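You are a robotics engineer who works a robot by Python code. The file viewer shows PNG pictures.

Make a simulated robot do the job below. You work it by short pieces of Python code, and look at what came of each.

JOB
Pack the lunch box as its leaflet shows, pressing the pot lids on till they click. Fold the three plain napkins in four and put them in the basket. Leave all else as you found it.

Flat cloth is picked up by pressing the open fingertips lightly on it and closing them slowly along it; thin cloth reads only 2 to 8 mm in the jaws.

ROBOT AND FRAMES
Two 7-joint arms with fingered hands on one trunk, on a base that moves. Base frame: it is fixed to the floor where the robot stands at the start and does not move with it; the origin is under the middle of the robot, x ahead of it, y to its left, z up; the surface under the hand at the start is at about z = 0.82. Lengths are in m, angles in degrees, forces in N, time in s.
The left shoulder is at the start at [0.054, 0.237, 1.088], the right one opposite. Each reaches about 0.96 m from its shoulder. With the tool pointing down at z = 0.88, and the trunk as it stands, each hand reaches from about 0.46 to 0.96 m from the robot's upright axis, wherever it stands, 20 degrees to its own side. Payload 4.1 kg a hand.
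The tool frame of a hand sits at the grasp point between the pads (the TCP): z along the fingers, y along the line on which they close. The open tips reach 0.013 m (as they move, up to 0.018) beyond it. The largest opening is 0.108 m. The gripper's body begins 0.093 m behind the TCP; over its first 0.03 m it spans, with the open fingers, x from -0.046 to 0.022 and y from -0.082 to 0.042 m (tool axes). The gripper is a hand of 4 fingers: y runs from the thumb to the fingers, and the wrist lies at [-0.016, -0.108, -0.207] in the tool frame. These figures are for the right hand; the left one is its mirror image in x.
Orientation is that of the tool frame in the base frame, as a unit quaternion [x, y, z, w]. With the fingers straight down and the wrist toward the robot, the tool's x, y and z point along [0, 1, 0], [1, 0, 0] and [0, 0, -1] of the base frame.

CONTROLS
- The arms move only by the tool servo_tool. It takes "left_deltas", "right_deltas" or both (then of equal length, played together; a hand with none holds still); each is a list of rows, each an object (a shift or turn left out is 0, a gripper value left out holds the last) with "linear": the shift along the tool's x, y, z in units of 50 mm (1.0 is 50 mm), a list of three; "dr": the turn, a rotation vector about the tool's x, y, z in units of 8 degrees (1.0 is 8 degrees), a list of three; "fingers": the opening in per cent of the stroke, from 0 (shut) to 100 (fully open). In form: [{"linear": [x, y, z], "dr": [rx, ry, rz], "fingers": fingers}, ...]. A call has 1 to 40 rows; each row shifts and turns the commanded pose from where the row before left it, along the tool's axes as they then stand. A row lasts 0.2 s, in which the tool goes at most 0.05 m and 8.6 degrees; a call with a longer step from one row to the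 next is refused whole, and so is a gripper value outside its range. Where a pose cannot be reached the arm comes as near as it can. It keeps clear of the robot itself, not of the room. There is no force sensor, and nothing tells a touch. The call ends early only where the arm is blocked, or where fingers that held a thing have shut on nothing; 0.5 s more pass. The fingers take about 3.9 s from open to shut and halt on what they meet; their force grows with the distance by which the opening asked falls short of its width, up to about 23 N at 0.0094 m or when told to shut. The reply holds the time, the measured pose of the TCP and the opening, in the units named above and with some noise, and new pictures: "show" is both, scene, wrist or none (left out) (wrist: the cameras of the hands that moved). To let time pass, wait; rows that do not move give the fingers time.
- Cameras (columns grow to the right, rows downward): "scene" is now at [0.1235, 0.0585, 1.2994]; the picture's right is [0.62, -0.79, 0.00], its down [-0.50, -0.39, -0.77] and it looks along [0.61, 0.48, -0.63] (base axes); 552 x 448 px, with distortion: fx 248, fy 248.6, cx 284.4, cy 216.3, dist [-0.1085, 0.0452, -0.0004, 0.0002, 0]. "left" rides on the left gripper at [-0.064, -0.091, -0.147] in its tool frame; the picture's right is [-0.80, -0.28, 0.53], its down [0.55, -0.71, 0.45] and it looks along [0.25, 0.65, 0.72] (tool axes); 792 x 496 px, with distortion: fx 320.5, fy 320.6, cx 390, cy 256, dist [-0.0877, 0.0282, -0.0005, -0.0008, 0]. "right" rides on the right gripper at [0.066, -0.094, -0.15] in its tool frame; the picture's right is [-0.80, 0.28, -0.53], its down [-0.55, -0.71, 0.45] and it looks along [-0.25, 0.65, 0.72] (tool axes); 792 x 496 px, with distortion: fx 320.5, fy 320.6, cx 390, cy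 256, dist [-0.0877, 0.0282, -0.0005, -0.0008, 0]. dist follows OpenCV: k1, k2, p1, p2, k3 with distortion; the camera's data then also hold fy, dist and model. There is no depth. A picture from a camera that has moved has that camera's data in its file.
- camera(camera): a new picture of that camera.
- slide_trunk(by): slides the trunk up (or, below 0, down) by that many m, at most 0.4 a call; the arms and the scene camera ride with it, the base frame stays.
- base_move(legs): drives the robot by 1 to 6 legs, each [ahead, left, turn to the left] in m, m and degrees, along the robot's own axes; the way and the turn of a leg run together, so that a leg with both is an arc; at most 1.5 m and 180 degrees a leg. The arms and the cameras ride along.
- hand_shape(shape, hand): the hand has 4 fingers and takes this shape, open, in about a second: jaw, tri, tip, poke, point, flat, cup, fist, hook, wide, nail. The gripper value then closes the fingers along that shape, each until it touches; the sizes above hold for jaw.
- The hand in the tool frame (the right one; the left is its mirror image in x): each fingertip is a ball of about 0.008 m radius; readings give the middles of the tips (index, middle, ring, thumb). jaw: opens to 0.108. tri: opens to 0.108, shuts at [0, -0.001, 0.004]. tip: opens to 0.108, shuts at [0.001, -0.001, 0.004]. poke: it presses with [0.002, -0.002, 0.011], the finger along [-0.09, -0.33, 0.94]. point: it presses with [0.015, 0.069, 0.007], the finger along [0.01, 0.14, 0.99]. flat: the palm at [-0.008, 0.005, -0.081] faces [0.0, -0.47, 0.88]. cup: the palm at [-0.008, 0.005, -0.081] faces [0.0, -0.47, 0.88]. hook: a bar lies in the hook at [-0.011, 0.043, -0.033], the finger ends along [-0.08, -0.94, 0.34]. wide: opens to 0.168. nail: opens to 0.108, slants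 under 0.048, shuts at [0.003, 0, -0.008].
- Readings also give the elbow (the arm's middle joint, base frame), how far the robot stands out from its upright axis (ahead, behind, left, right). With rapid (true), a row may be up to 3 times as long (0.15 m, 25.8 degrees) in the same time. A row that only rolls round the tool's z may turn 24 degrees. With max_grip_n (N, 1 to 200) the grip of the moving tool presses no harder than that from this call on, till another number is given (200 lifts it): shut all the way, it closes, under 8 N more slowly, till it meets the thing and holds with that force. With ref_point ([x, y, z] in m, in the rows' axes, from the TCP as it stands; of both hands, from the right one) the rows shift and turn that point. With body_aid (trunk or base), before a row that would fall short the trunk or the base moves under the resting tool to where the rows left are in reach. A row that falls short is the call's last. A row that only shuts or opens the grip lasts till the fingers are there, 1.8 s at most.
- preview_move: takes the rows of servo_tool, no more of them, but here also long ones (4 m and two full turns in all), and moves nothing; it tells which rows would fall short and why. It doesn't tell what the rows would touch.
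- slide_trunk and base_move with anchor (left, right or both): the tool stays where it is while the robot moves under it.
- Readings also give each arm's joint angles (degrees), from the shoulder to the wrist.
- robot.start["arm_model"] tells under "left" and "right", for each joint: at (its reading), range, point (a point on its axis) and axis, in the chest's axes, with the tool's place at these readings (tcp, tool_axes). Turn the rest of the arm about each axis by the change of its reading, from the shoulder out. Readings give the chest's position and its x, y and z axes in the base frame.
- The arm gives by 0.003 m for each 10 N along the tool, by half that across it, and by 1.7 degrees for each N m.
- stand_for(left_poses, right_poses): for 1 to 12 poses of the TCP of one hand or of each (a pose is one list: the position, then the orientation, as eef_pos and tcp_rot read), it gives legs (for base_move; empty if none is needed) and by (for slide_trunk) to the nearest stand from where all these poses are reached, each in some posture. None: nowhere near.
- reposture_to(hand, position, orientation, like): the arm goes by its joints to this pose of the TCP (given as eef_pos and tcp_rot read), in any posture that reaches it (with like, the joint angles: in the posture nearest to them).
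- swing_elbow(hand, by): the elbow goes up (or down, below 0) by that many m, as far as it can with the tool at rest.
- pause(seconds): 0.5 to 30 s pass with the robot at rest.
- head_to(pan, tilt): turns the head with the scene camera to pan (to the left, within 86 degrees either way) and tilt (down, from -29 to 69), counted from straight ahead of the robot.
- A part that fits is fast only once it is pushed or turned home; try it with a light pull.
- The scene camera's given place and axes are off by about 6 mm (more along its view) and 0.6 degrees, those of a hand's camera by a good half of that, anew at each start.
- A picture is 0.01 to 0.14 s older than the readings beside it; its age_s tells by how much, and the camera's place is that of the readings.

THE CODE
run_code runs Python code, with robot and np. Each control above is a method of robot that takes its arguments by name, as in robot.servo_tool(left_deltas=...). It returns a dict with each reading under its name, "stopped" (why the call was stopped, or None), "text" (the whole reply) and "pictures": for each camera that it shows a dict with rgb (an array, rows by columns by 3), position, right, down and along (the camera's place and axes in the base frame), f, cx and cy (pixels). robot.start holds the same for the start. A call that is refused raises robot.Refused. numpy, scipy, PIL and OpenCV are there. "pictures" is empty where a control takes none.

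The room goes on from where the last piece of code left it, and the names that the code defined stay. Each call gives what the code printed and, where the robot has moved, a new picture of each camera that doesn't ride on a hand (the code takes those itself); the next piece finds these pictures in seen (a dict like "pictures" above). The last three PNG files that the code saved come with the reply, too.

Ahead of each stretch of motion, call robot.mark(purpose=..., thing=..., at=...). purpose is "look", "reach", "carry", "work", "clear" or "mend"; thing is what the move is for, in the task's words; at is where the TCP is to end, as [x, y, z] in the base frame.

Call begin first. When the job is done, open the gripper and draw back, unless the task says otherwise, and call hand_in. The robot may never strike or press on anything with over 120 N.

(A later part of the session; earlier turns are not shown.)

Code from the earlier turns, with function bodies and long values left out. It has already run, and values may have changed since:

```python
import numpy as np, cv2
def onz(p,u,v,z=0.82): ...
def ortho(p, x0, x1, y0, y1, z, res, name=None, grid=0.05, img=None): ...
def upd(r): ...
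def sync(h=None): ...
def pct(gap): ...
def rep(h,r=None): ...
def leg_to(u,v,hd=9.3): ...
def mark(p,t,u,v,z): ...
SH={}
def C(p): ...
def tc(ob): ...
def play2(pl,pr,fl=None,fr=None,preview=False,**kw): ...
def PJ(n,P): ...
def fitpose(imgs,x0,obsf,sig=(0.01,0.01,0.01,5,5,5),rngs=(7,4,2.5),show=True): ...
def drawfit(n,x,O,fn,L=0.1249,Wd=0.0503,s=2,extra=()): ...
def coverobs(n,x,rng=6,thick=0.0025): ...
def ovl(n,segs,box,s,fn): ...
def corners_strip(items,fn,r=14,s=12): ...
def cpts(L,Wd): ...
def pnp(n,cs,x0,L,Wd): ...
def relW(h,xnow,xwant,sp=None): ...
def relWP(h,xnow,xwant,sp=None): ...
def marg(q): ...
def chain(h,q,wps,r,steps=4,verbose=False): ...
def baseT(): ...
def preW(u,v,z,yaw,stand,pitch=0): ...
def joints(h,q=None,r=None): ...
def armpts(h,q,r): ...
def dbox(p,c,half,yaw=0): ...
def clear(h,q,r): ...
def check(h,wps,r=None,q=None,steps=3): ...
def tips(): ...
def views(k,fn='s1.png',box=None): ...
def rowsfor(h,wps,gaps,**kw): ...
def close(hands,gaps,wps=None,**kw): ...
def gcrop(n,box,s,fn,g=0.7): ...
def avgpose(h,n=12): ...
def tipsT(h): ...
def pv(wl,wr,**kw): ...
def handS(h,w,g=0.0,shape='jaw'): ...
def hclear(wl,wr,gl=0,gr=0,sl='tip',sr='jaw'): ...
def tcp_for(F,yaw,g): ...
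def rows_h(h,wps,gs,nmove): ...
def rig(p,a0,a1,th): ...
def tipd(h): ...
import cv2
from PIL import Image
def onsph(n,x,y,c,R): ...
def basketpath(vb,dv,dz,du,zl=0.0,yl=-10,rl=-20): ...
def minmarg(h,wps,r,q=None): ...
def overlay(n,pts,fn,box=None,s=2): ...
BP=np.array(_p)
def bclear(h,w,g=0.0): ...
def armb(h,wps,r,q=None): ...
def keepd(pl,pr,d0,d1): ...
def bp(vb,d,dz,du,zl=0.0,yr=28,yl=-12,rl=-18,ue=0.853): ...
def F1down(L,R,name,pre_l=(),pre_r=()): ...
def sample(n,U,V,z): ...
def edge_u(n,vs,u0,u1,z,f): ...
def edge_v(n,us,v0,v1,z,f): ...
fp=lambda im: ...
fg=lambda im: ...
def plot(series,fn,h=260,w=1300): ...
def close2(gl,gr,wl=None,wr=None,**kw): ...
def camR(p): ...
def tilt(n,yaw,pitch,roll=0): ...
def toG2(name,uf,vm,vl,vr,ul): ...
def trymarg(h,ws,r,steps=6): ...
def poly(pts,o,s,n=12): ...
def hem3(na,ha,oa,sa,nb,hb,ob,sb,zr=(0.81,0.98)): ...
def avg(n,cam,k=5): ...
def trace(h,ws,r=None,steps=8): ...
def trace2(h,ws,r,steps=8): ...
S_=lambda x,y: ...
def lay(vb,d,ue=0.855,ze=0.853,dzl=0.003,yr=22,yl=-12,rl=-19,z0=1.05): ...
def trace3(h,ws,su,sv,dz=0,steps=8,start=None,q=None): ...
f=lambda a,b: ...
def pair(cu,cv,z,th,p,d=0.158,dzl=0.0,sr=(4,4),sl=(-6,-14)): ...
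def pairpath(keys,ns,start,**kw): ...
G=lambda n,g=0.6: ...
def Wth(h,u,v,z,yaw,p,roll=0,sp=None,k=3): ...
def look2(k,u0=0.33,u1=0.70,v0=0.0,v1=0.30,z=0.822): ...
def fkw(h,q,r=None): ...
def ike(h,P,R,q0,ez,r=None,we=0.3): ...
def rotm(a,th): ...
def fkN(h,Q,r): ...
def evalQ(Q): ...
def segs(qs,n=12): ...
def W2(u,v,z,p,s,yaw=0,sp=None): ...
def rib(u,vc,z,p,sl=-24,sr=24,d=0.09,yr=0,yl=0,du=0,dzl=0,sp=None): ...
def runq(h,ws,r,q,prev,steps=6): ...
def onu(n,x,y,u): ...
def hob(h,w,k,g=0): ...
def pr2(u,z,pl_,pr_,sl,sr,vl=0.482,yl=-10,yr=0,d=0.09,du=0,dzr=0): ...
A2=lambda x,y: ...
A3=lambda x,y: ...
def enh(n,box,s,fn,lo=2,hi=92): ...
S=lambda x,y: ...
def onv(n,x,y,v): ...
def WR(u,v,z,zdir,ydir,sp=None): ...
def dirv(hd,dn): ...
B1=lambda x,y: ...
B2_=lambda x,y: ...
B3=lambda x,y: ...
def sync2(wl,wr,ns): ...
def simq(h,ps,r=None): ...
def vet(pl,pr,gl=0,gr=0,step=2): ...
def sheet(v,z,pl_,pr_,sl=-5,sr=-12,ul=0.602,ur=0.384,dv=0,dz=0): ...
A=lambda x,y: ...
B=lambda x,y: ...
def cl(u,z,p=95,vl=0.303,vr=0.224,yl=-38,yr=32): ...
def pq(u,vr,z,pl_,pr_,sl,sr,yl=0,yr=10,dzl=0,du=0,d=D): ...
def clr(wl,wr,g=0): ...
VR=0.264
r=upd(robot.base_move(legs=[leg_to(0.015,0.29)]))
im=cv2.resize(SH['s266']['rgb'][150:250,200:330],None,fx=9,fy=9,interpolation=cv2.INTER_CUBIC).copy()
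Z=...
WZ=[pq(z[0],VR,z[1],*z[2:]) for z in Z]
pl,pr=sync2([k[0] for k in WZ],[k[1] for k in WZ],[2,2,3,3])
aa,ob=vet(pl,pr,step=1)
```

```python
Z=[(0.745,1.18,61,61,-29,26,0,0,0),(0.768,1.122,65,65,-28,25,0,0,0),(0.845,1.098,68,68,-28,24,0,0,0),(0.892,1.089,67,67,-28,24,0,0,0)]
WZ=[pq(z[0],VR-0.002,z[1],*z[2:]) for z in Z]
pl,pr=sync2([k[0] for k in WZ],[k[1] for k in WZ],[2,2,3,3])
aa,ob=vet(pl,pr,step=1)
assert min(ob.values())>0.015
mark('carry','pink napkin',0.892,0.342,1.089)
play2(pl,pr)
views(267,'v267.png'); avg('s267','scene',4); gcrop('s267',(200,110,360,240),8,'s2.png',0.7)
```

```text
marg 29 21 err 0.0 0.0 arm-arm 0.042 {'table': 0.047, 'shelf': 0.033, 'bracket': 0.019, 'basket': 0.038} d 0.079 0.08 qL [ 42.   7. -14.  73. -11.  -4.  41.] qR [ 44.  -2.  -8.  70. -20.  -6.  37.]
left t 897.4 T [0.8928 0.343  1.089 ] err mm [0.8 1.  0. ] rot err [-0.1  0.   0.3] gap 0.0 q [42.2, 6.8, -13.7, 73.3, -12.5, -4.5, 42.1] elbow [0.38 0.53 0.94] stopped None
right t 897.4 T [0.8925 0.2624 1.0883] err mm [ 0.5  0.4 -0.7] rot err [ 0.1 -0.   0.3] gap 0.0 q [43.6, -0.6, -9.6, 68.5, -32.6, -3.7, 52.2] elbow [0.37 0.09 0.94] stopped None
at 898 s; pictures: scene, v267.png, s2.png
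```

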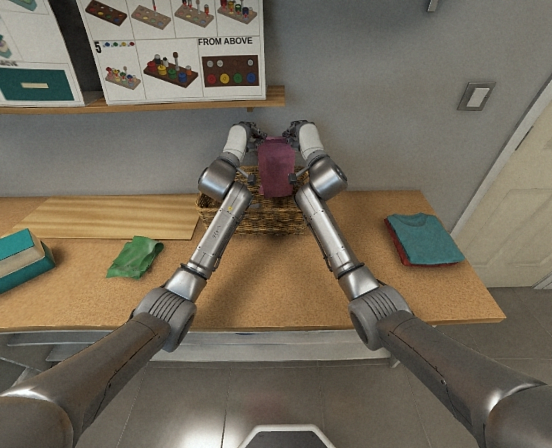

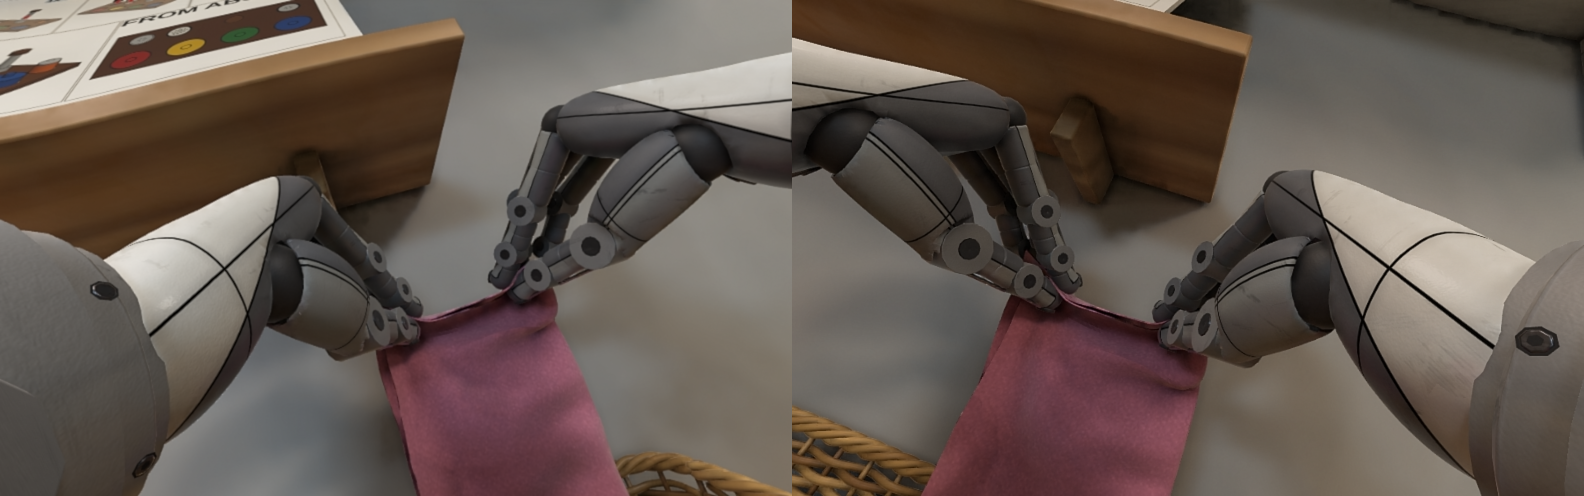

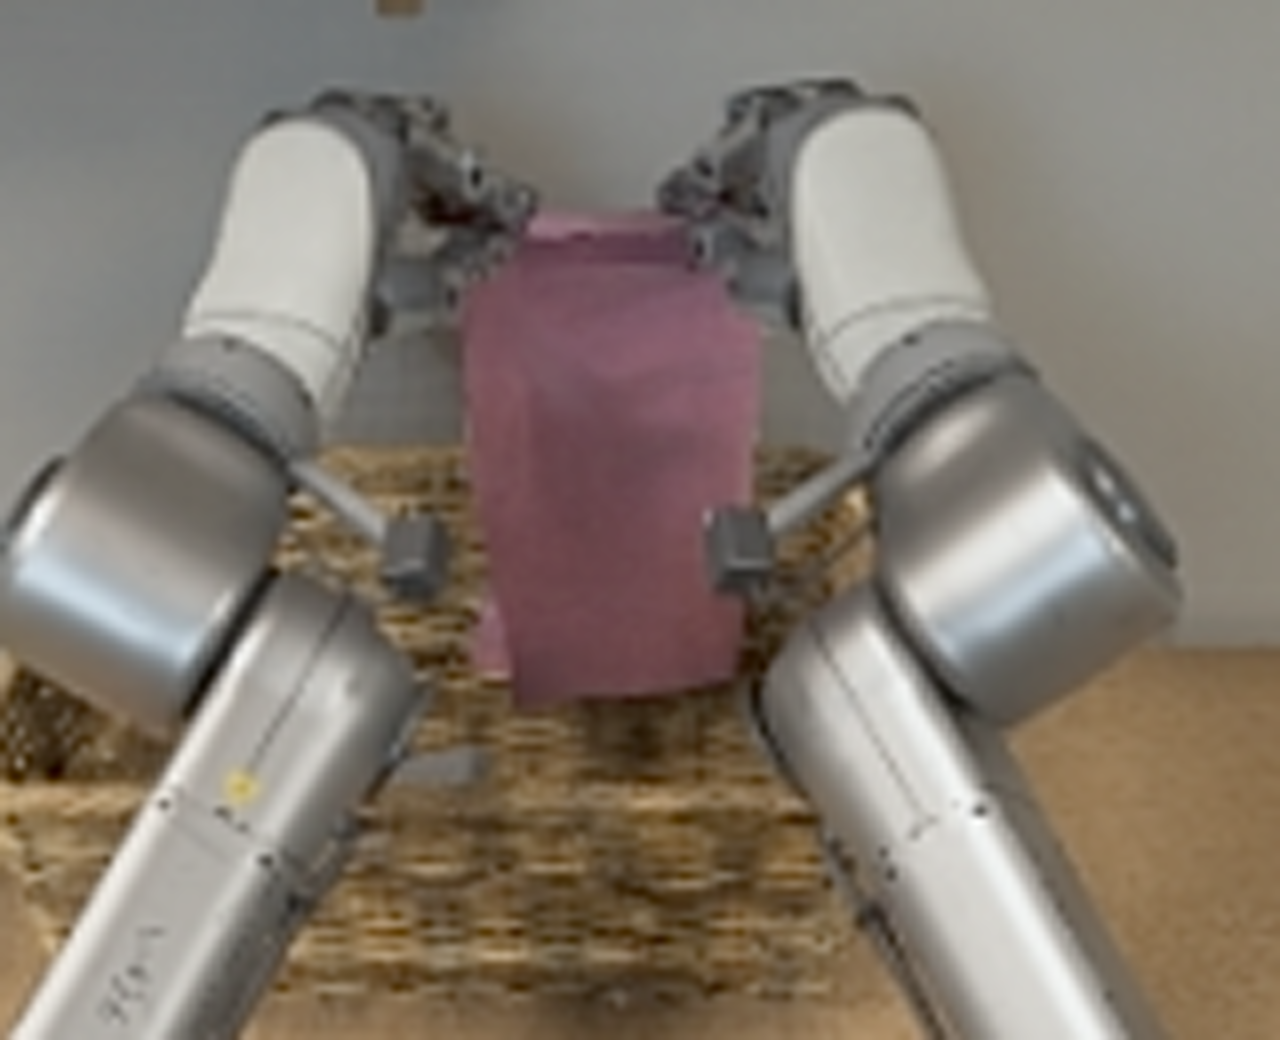

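```python
for n,p in [('near corner',(518,706)),('far corner',(478,672)),('fold',(735,680)),('mid',(620,695))]:
    print(n,[onu(C('s267'),200+p[0]/8-0.5,110+p[1]/8-0.5,u).round(3) for u in (0.89,0.905,0.92)])
print(onz(C('s267'),200+640/8-0.5,110+735/8-0.5,0.825))
# ribbon side edges from the two hand cameras
gcrop('a267',(360,280,660,496),4,'s1.png',0.7); gcrop('b267',(110,280,430,496),4,'s2.png',0.7)
```

```text
near corner [array([0.89 , 0.341, 0.831]), array([0.905, 0.348, 0.82 ]), array([0.92 , 0.349, 0.808])]
far corner [array([0.89 , 0.364, 0.852]), array([0.905, 0.365, 0.841]), array([0.92 , 0.367, 0.829])]
fold [array([0.89 , 0.244, 0.845]), array([0.905, 0.244, 0.834]), array([0.92 , 0.243, 0.822])]
mid [array([0.89 , 0.298, 0.837]), array([0.905, 0.298, 0.826]), array([0.92 , 0.299, 0.814])]
[0.88454163 0.292193   0.825     ]
at 898 s; pictures: s1.png, s2.png
```

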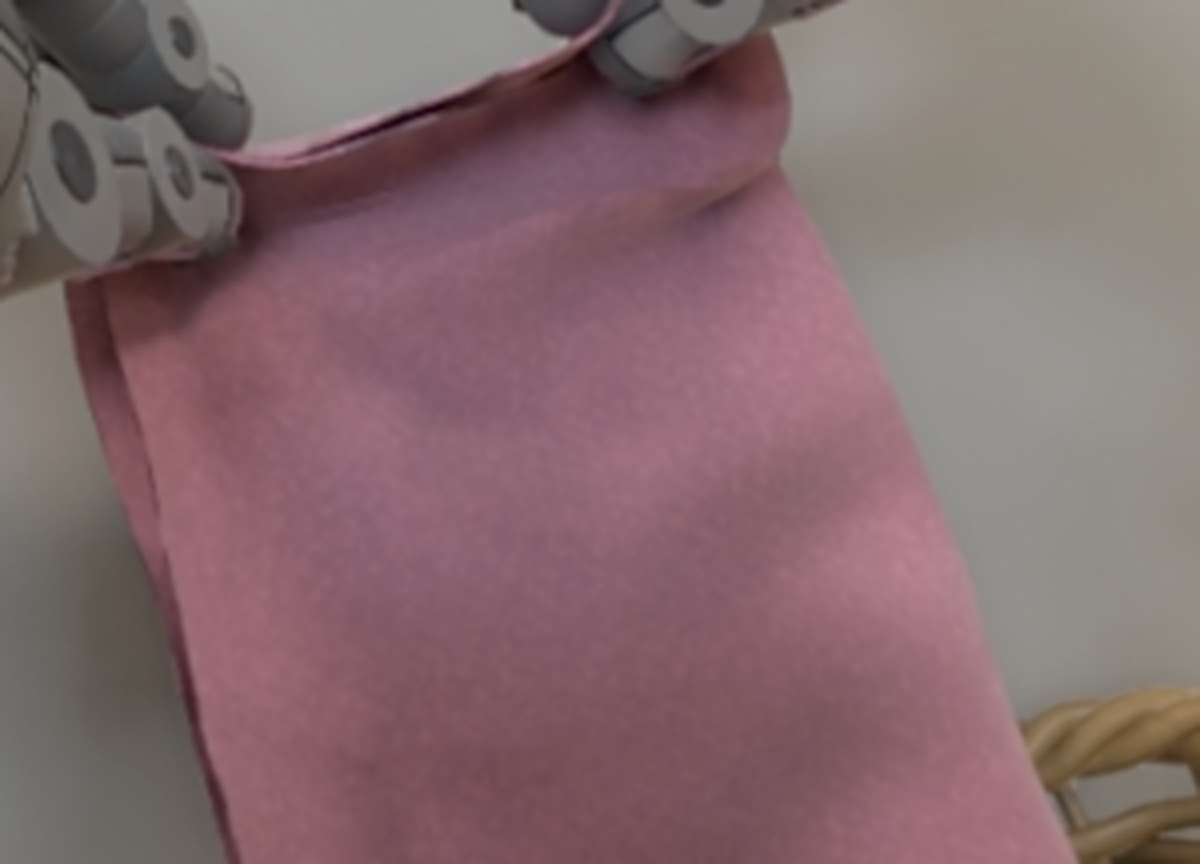

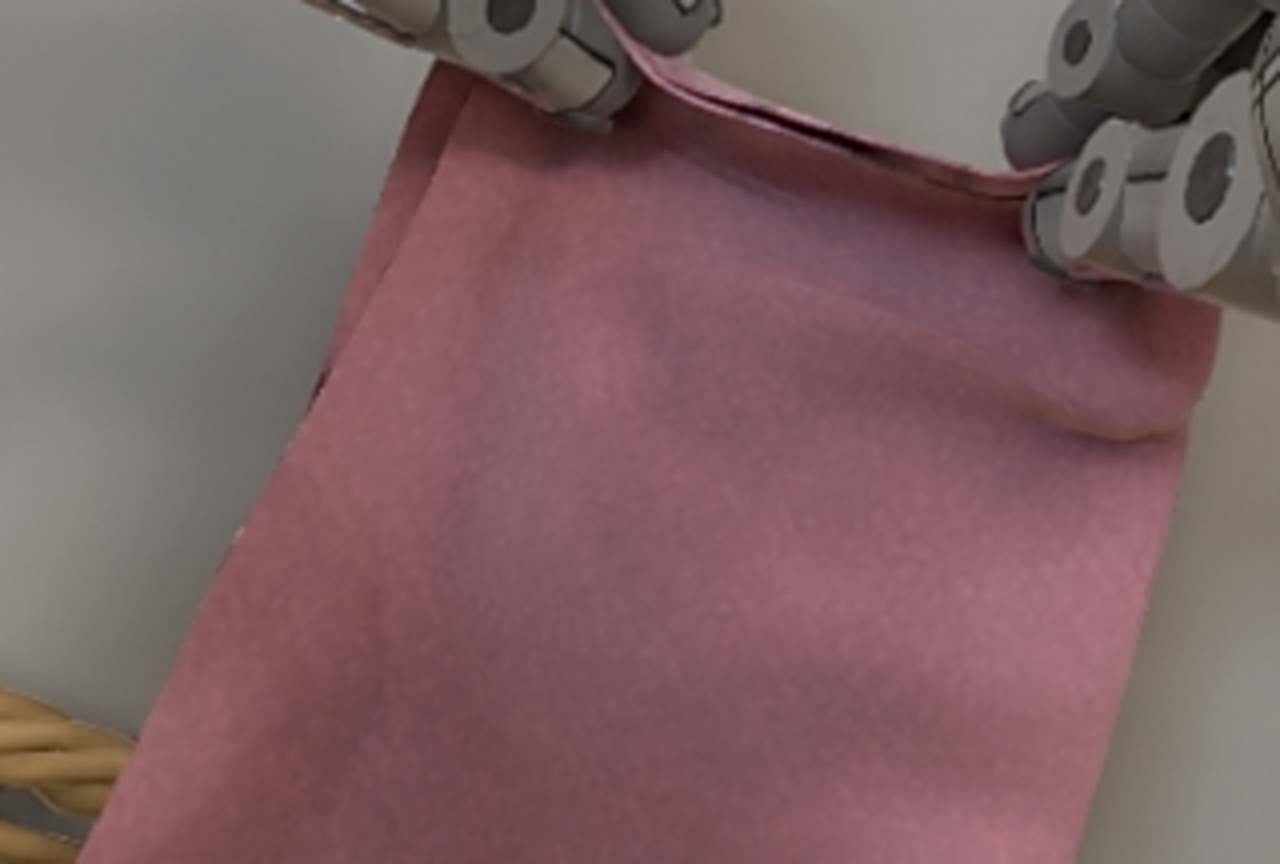

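```python
Z=[(0.886,1.078,65,65,-28,24,0,0,0),(0.852,1.066,60,60,-28,24,0,0,0)]
WZ=[pq(z[0],VR-0.002,z[1],*z[2:]) for z in Z]
pl,pr=sync2([k[0] for k in WZ],[k[1] for k in WZ],[2,4])
mark('work','pink napkin: second fold in the basket',0.852,0.342,1.066)
play2(pl,pr)
views(268,'v268.png'); avg('s268','scene',6); gcrop('s268',(230,160,330,225),12,'s2.png',0.7)
```

```text
left t 899.9 T [0.852  0.3422 1.0658] err mm [ 0.   0.2 -0.2] rot err [-0.2 -0.2  0.2] gap 0.0 q [36.9, 10.2, -19.1, 84.7, -10.5, -16.2, 45.9] elbow [0.35 0.55 0.92] stopped None
right t 899.9 T [0.8524 0.2618 1.0655] err mm [ 0.4 -0.2 -0.5] rot err [0.2 0.2 0.2] gap 0.0 q [38.8, 6.7, -21.4, 80.7, -26.4, -18.1, 57.7] elbow [0.36 0.04 0.93] stopped None
at 900 s; pictures: scene, v268.png, s2.png
```

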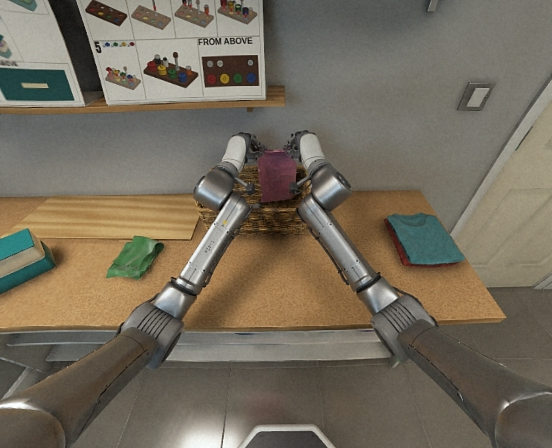

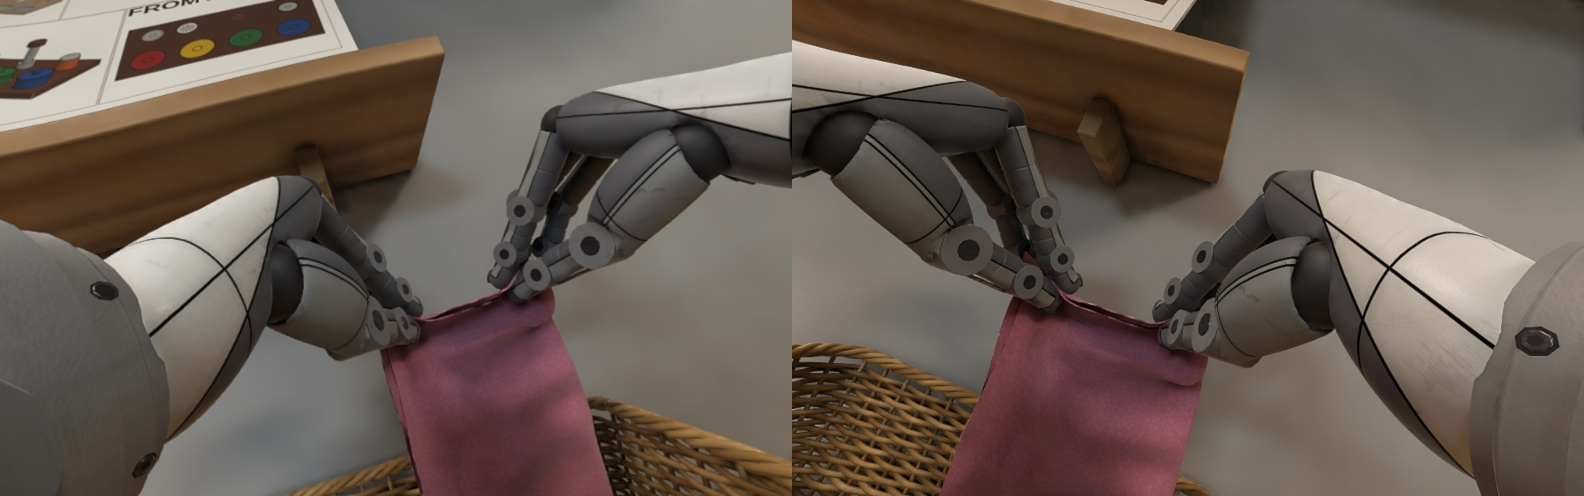

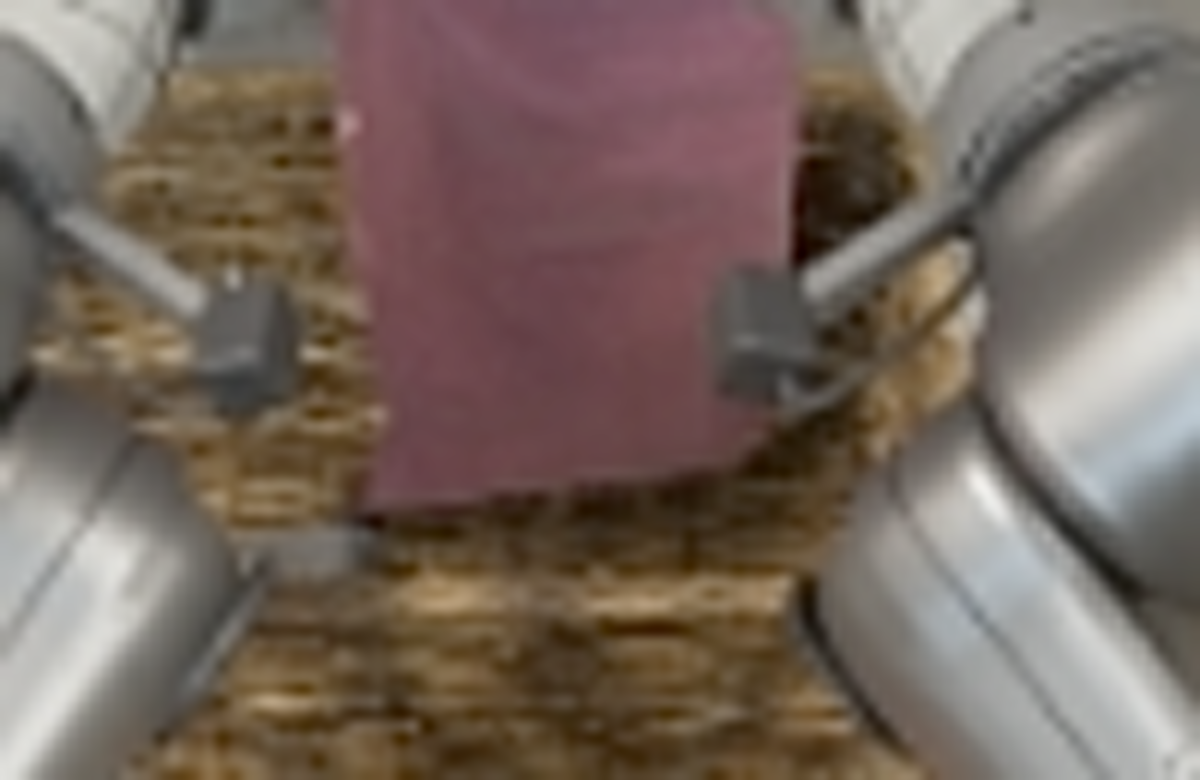

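```python
for n,p in [('near corner',(362,515)),('mid',(550,490)),('right',(730,465)),('right2',(780,420))]:
    print(n,[onz(C('s268'),230+p[0]/12-0.5,160+p[1]/12-0.5,z).round(3) for z in (0.827,0.835,0.845)])
enh('s268',(245,180,310,215),20,'s1.png')
```

```text
near corner [array([0.878, 0.366, 0.827]), array([0.868, 0.365, 0.835]), array([0.856, 0.364, 0.845])]
mid [array([0.889, 0.308, 0.827]), array([0.879, 0.307, 0.835]), array([0.866, 0.307, 0.845])]
right [array([0.9  , 0.251, 0.827]), array([0.89 , 0.251, 0.835]), array([0.877, 0.252, 0.845])]
right2 [array([0.923, 0.234, 0.827]), array([0.913, 0.234, 0.835]), array([0.9  , 0.235, 0.845])]
at 900 s; pictures: s1.png
```

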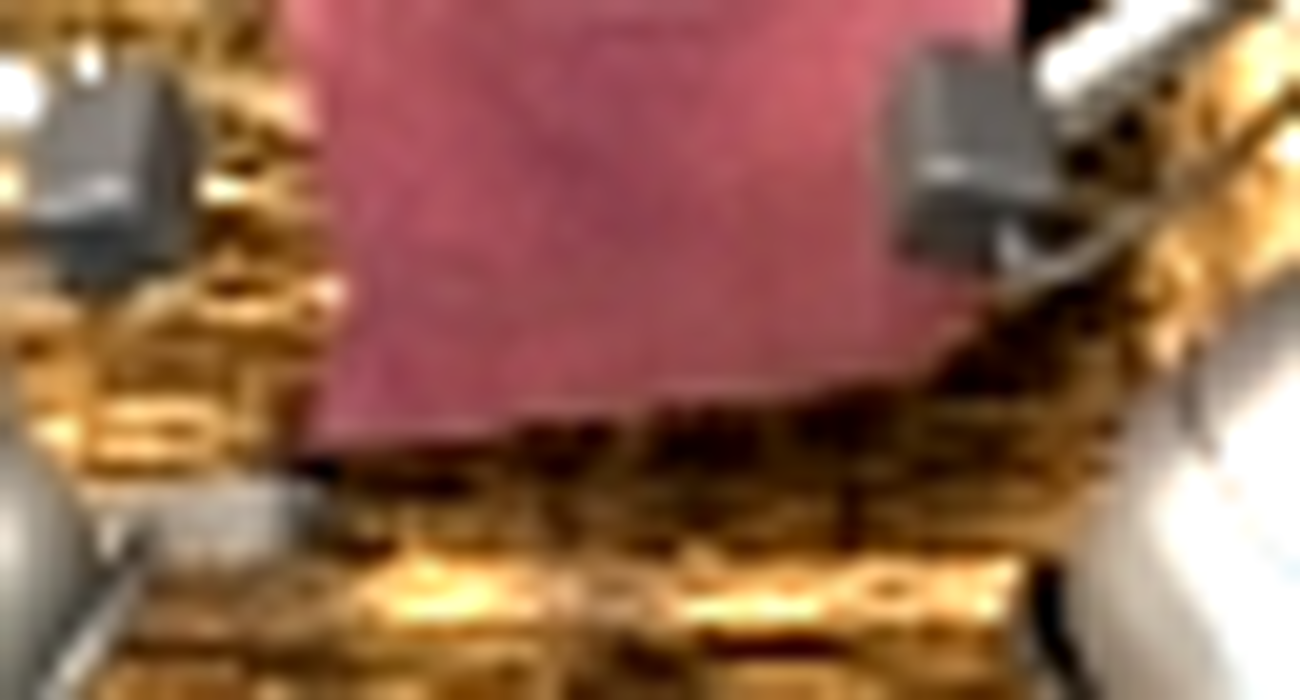

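```python
Z=[(0.817,1.046,52,52,-27,23,0,0,0),(0.788,1.018,42,42,-26,21,0,0,0),(0.768,0.985,31,32,-25,18,0,1,0),(0.762,0.955,20,22,-24,14,0,3,0),(0.768,0.936,11,16,-24,10,0,7,0.001),
   (0.80,0.90,2,8,-24,4,-1,14,0.003),(0.823,0.877,-8,2,-25,0,-2,19,0.004)]
WZ=[pq(z[0],VR-0.002+0.002*min(1,i/3),z[1],*z[2:]) for i,z in enumerate(Z)]
pl,pr=sync2([k[0] for k in WZ],[k[1] for k in WZ],[2,2,2,2,2,3,3])
aa,ob=vet(pl,pr,step=1)
print([tuple(np.round(clr(a,b),3).tolist()) for a,b in zip(pl,pr)])
```

```text
marg 35 32 err 0.0 0.0 arm-arm 0.016 {'table': 0.038, 'shelf': 0.062, 'bracket': 0.064, 'basket': 0.01} d 0.08 0.08 qL [ 52.  15. -26.  67.  39. -70.  41.] qR [ 56.  13. -40.  68.  27. -67.  29.]
[(0.084, 0.089, 0.043), (0.083, 0.084, 0.043), (0.074, 0.076, 0.039), (0.065, 0.062, 0.034), (0.057, 0.047, 0.03), (0.041, 0.034, 0.025), (0.028, 0.025, 0.021), (0.02, 0.019, 0.016), (0.018, 0.016, 0.017), (0.018, 0.015, 0.018), (0.017, 0.012, 0.019), (0.018, 0.012, 0.021), (0.025, 0.012, 0.022), (0.034, 0.012, 0.026), (0.044, 0.011, 0.031), (0.05, 0.01, 0.034)]
at 900 s; pictures: none, as the robot has not moved
```

```python
mark('work','pink napkin: second fold in the basket',0.823,0.344,0.881)
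play2(pl,pr)
views(269,'v269.png'); avg('s269','scene',4); print(tipd('left')[1],tipd('right')[1])
avg('a269','left',4); avg('b269','right',4)
gcrop('a269',(280,200,680,496),3.5,'s1.png',0.6); gcrop('b269',(100,200,500,496),3.5,'s2.png',0.6)
```

```text
left t 904.0 T [0.8232 0.3428 0.8802] err mm [ 0.2 -1.2 -0.8] rot err [-0.2  0.   0. ] gap 0.0 q [52.4, 16.2, -27.3, 68.7, 39.7, -69.8, 43.0] elbow [0.43 0.56 1.01] stopped None
right t 904.0 T [0.8232 0.2667 0.8771] err mm [0.2 2.7 0.1] rot err [0.3 0.2 0.1] gap 0.0 q [56.7, 14.7, -42.6, 69.1, 29.7, -66.3, 31.3] elbow [0.43 0.03 1.02] stopped None
[0.0139 0.0145] [0.0123 0.0117]
at 904 s; pictures: scene, v269.png, s1.png, s2.png
```

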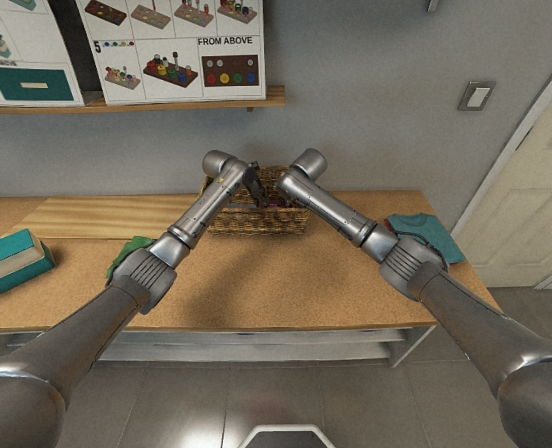

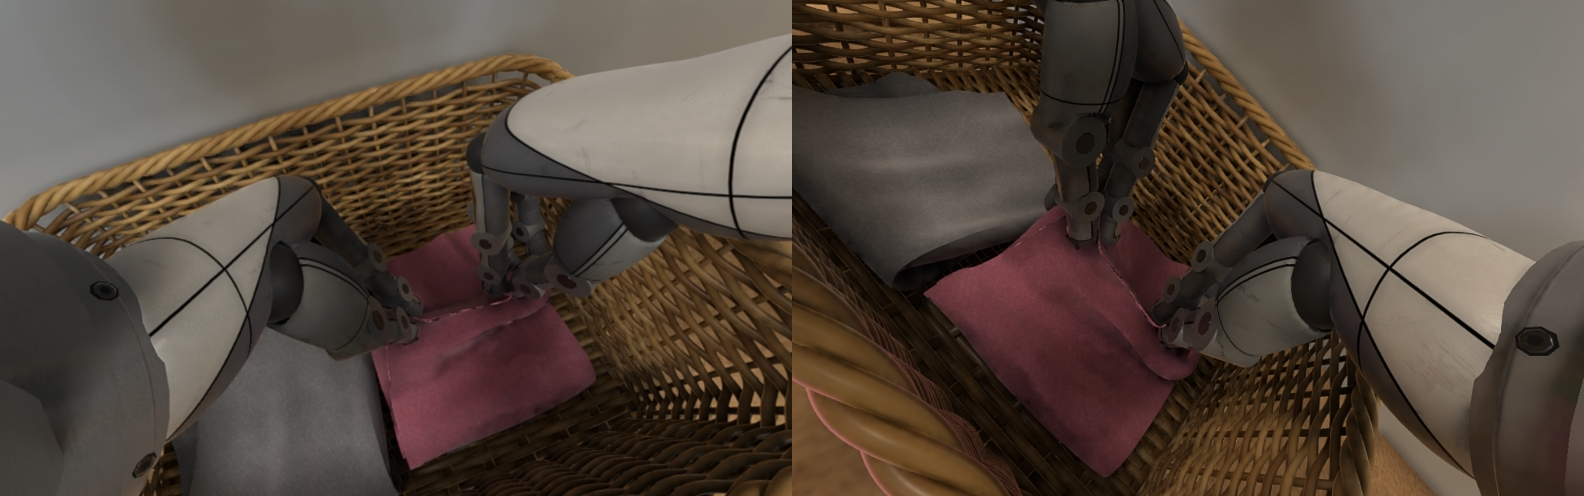

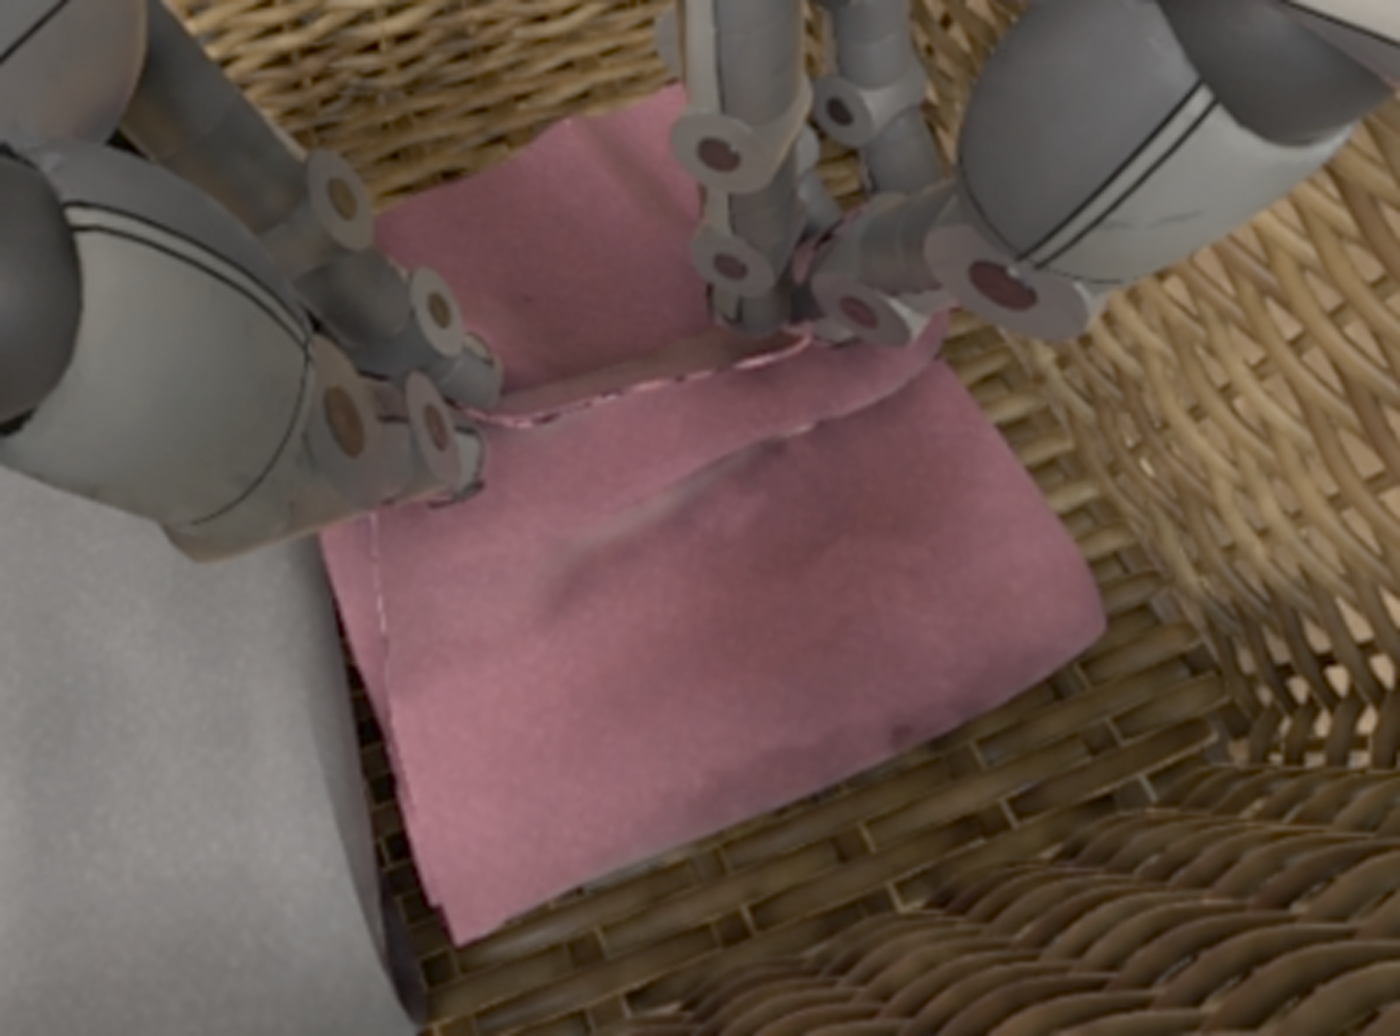

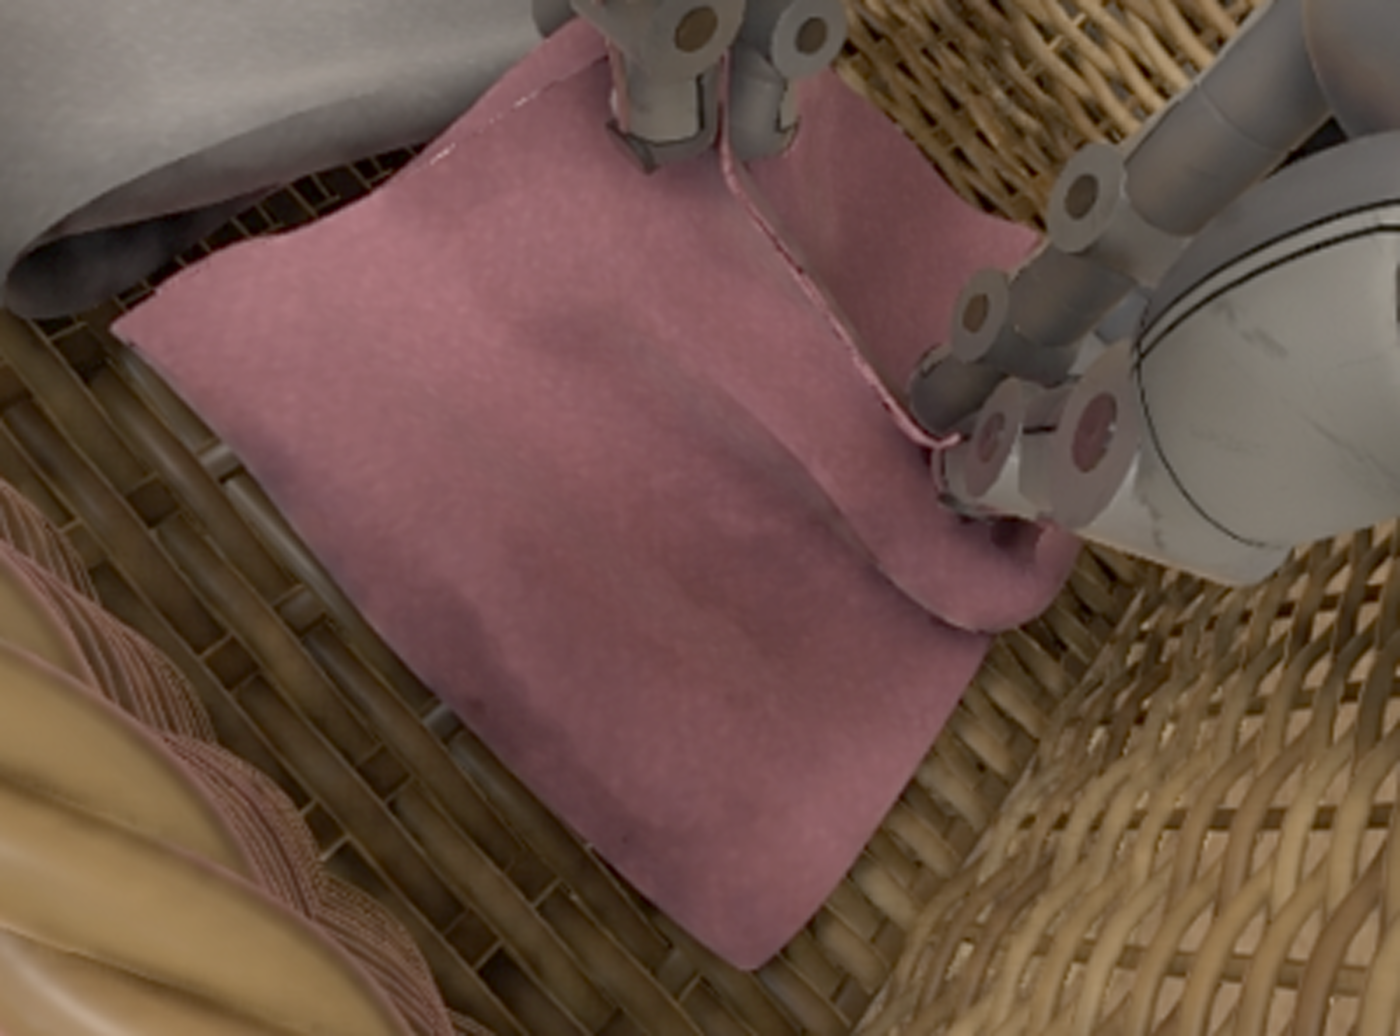

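```python
A=lambda x,y:('a269',280+x/3.5,200+y/3.5); B=lambda x,y:('b269',100+x/3.5,200+y/3.5)
print('spine left',end=' '); tc([A(462,945),B(113,328)])
print('spine right',end=' '); tc([A(1103,630),B(745,968)])
print('ridge',end=' '); tc([A(570,120),B(965,208)])
for p in [(375,215),(480,172),(570,120),(680,86)]: print('tail a',[onz(C('a269'),*A(*p)[1:],z).round(3) for z in (0.829,0.835)])
for p in [(835,68),(965,208),(1040,235)]: print('tail b',[onz(C('b269'),*B(*p)[1:],z).round(3) for z in (0.829,0.835)])
print('hem',end=' '); tc([A(650,385),B(825,310)])
```

```text
spine left [0.7443 0.3616 0.8459] [array([-0.3,  1.8]), array([ 2.3, -0.1])]
spine right [0.7489 0.2392 0.8453] [array([-0.9,  2.5]), array([ 3.4, -0.3])]
ridge [0.8644 0.2932 0.8681] [array([-3.4, 12.3]), array([13.2, -2.2])]
tail a [array([0.891, 0.328, 0.829]), array([0.887, 0.328, 0.835])]
tail a [array([0.893, 0.3  , 0.829]), array([0.889, 0.301, 0.835])]
tail a [array([0.898, 0.274, 0.829]), array([0.894, 0.276, 0.835])]
tail a [array([0.897, 0.244, 0.829]), array([0.893, 0.247, 0.835])]
tail b [array([0.89 , 0.343, 0.829]), array([0.885, 0.342, 0.835])]
tail b [array([0.891, 0.299, 0.829]), array([0.885, 0.299, 0.835])]
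tail b [array([0.904, 0.282, 0.829]), array([0.897, 0.282, 0.835])]
hem [0.8117 0.2999 0.875 ] [array([-0.5,  1.2]), array([1.5, 0.1])]
at 904 s; pictures: none, as the robot has not moved
```

```python
Z=[(0.838,0.868,-8,0,-25,-1,-2,20,0.004),(0.854,0.855,-7,0,-26,-2,-2,21,0.004)]
WZ=[pq(z[0],VR+0.001,z[1],*z[2:]) for z in Z]
pl,pr=sync2([k[0] for k in WZ],[k[1] for k in WZ],[2,2])
aa,ob=vet(pl,pr,step=1)
def who(h,w,g):
    P,R=handS(h,w,g,'jaw'); Dm=np.linalg.norm(P[:,None]-BP[None],axis=2)-R[:,None]-0.007; i,j=np.unravel_index(Dm.argmin(),Dm.shape); return round(float(Dm.min()),3),int(i),BP[j].round(2).tolist(),round(float((P[:,2]-R).min()),3)
for z,g_ in [(Z[1],0),((0.866,0.857,-1,6,-26,-2,-2,21,0.004),0.026),((0.877,0.862,8,14,-26,-1,-2,19,0.004),0.026),((0.877,0.90,14,18,-26,2,-2,15,0.004),0.026)]:
    w=pq(z[0],VR+0.001,z[1],*z[2:]); print(z[:2],who('left',w[0],g_),who('right',w[1],g_),round(clr(*w,g_)[2],3))
```

```text
marg 37 34 err 0.0 0.0 arm-arm 0.031 {'table': 0.015, 'shelf': 0.081, 'basket': 0.009} d 0.08 0.08 qL [ 56.  14. -28.  55.  43. -62.  37.] qR [ 62.  11. -45.  53.  34. -59.  24.]
(0.854, 0.855) (0.017, 22, [0.93, 0.39, 0.85], 0.833) (0.009, 24, [0.87, 0.22, 0.85], 0.842) 0.031
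(0.866, 0.857) (-0.002, 22, [0.93, 0.39, 0.87], 0.835) (-0.002, 22, [0.93, 0.24, 0.88], 0.842) 0.029
(0.877, 0.862) (-0.009, 22, [0.93, 0.39, 0.88], 0.844) (-0.008, 22, [0.93, 0.24, 0.9], 0.844) 0.032
(0.877, 0.9) (0.0, 22, [0.94, 0.39, 0.93], 0.884) (0.002, 22, [0.94, 0.24, 0.94], 0.88) 0.03
at 904 s; pictures: none, as the robot has not moved
```

```python
Z=[(0.838,0.868,-6,1,-25,-1,-2,20,0.004),(0.851,0.855,-2,4,-26,-2,-2,21,0.004)]
WZ=[pq(z[0],VR+0.001,z[1],*z[2:]) for z in Z]
pl,pr=sync2([k[0] for k in WZ],[k[1] for k in WZ],[2,2])
for z,g_ in [(Z[1],0),((0.857,0.856,8,12,-26,-2,-2,21,0.004),0.02),((0.861,0.868,15,17,-26,0,-2,19,0.004),0.022),((0.86,0.90,18,20,-26,4,-2,15,0.004),0.022)]:
    w=pq(z[0],VR+0.001,z[1],*z[2:]); print(z[:2],who('left',w[0],g_),who('right',w[1],g_),round(clr(*w,g_)[2],3))
mark('work','pink napkin: second fold in the basket',0.851,0.345,0.859)
play2(pl,pr)
views(270,'v270.png'); print(tipd('left')[1],tipd('right')[1])
```

```text
(0.851, 0.855) (0.021, 22, [0.93, 0.39, 0.87], 0.834) (0.009, 24, [0.87, 0.22, 0.85], 0.841) 0.032
(0.857, 0.856) (0.011, 22, [0.93, 0.39, 0.87], 0.837) (-0.0, 5, [0.79, 0.2, 0.94], 0.839) 0.031
(0.861, 0.868) (0.011, 4, [0.71, 0.45, 0.94], 0.852) (-0.0, 5, [0.78, 0.2, 0.94], 0.849) 0.033
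(0.86, 0.9) (0.02, 22, [0.94, 0.39, 0.93], 0.885) (0.01, 9, [0.8, 0.2, 0.94], 0.88) 0.033
left t 905.3 T [0.8509 0.3437 0.8588] err mm [-0.1 -1.3 -0.2] rot err [-0.4  0.2  0. ] gap 0.0 q [52.3, 14.9, -27.5, 62.3, 38.4, -59.2, 39.0] elbow [0.42 0.55 1.  ] stopped None
right t 905.3 T [0.851  0.2681 0.8552] err mm [0.  3.1 0.2] rot err [0.2 0.5 0.2] gap 0.0 q [58.9, 12.3, -44.3, 59.0, 30.0, -58.0, 27.0] elbow [0.44 0.05 1.03] stopped None
[0.013  0.0146] [0.0121 0.0127]
at 905 s; pictures: scene, v270.png
```

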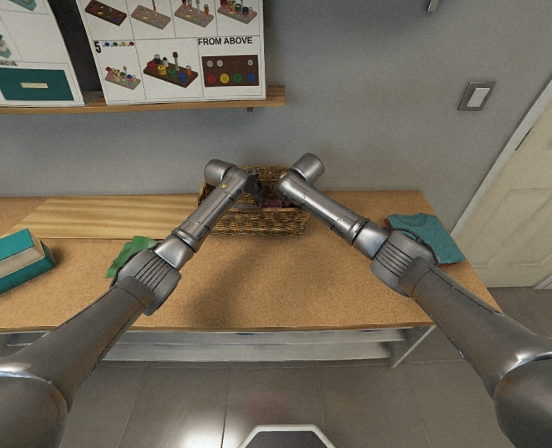

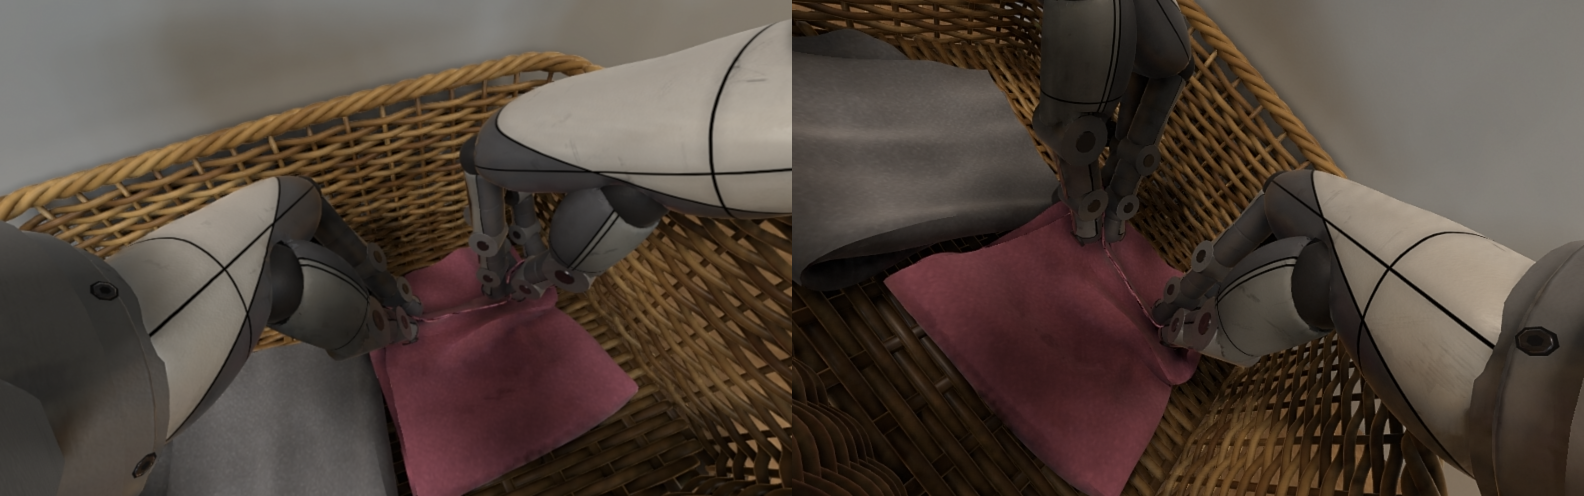

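```python
Z=[(0.857,0.856,6,6,-26,-3,-2,22,0.004),(0.861,0.866,12,9,-26,-3,-2,22,0.004),(0.86,0.90,14,12,-26,0,-2,18,0.004),(0.835,0.96,8,10,-26,8,-2,10,0.004)]
WZ=[pq(z[0],VR+0.003+(0.004 if i>1 else 0),z[1],*z[2:],d=0.077+(0.003*i)) for i,z in enumerate(Z)]
pl,pr=sync2([k[0] for k in WZ],[k[1] for k in WZ],[5,2,2,3])
gs=[0.004,0.009,0.014,0.018,0.021]+[0.022]*7
for a,b,g_ in zip(pl,pr,gs): print(who('left',a,g_),who('right',b,g_),round(clr(a,b,g_)[2],3))
```

```text
(0.019, 22, [0.93, 0.39, 0.87], 0.834) (0.01, 5, [0.8, 0.2, 0.94], 0.841) 0.03
(0.016, 22, [0.93, 0.39, 0.87], 0.834) (0.01, 5, [0.8, 0.2, 0.94], 0.841) 0.028
(0.014, 22, [0.93, 0.39, 0.87], 0.835) (0.01, 5, [0.8, 0.2, 0.94], 0.841) 0.025
(0.012, 22, [0.93, 0.39, 0.87], 0.836) (0.009, 22, [0.93, 0.25, 0.88], 0.841) 0.023
(0.01, 22, [0.93, 0.39, 0.87], 0.837) (0.007, 22, [0.93, 0.25, 0.88], 0.841) 0.022
(0.01, 22, [0.93, 0.39, 0.87], 0.841) (0.006, 22, [0.93, 0.25, 0.9], 0.844) 0.022
(0.01, 22, [0.93, 0.39, 0.88], 0.849) (0.006, 22, [0.93, 0.25, 0.9], 0.85) 0.024
(0.013, 22, [0.93, 0.4, 0.9], 0.864) (0.009, 22, [0.94, 0.25, 0.91], 0.864) 0.026
(0.017, 22, [0.94, 0.4, 0.91], 0.884) (0.015, 22, [0.94, 0.25, 0.93], 0.883) 0.027
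(0.024, 22, [0.94, 0.4, 0.93], 0.902) (0.021, 22, [0.94, 0.24, 0.94], 0.902) 0.027
(0.035, 22, [0.94, 0.4, 0.94], 0.921) (0.028, 23, [0.88, 0.2, 0.94], 0.922) 0.029
(0.053, 22, [0.94, 0.4, 0.94], 0.942) (0.031, 24, [0.86, 0.2, 0.94], 0.944) 0.031
at 905 s; pictures: none, as the robot has not moved
```

```python
WZ=[pq(z[0]-0.004,VR+0.003+(0.004 if i>1 else 0),z[1],*z[2:],du=0.003,d=0.077+(0.003*i)) for i,z in enumerate(Z)]
pl,pr=sync2([k[0] for k in WZ],[k[1] for k in WZ],[5,2,2,3])
mark('clear','pink napkin',0.834,0.357,0.964)
play2(pl,pr,[pct(x) for x in gs],[pct(x) for x in gs])
views(271,'v271.png'); avg('a271','left',4); avg('b271','right',4)
ortho(C('a271'),0.72,0.94,0.21,0.54,0.835,0.0004,'s1.png',0.05,img=G('a271')); ortho(C('b271'),0.72,0.94,0.21,0.54,0.835,0.0004,'s2.png',0.05,img=G('b271'));
```

```text
left t 908.9 T [0.8339 0.3568 0.9648] err mm [-0.1 -0.2  0.8] rot err [-0.1 -0.1  0.3] gap 0.0233 q [49.2, 20.4, -25.8, 83.3, 32.4, -65.2, 45.7] elbow [0.41 0.6  1.  ] stopped None
right t 908.9 T [0.8311 0.271  0.9592] err mm [ 0.1  0.  -0.8] rot err [ 0.1 -0.2  0.1] gap 0.0195 q [55.9, 15.9, -36.8, 78.5, 23.7, -68.7, 42.5] elbow [0.43 0.02 1.02] stopped None
at 909 s; pictures: scene, v271.png, s1.png, s2.png
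```

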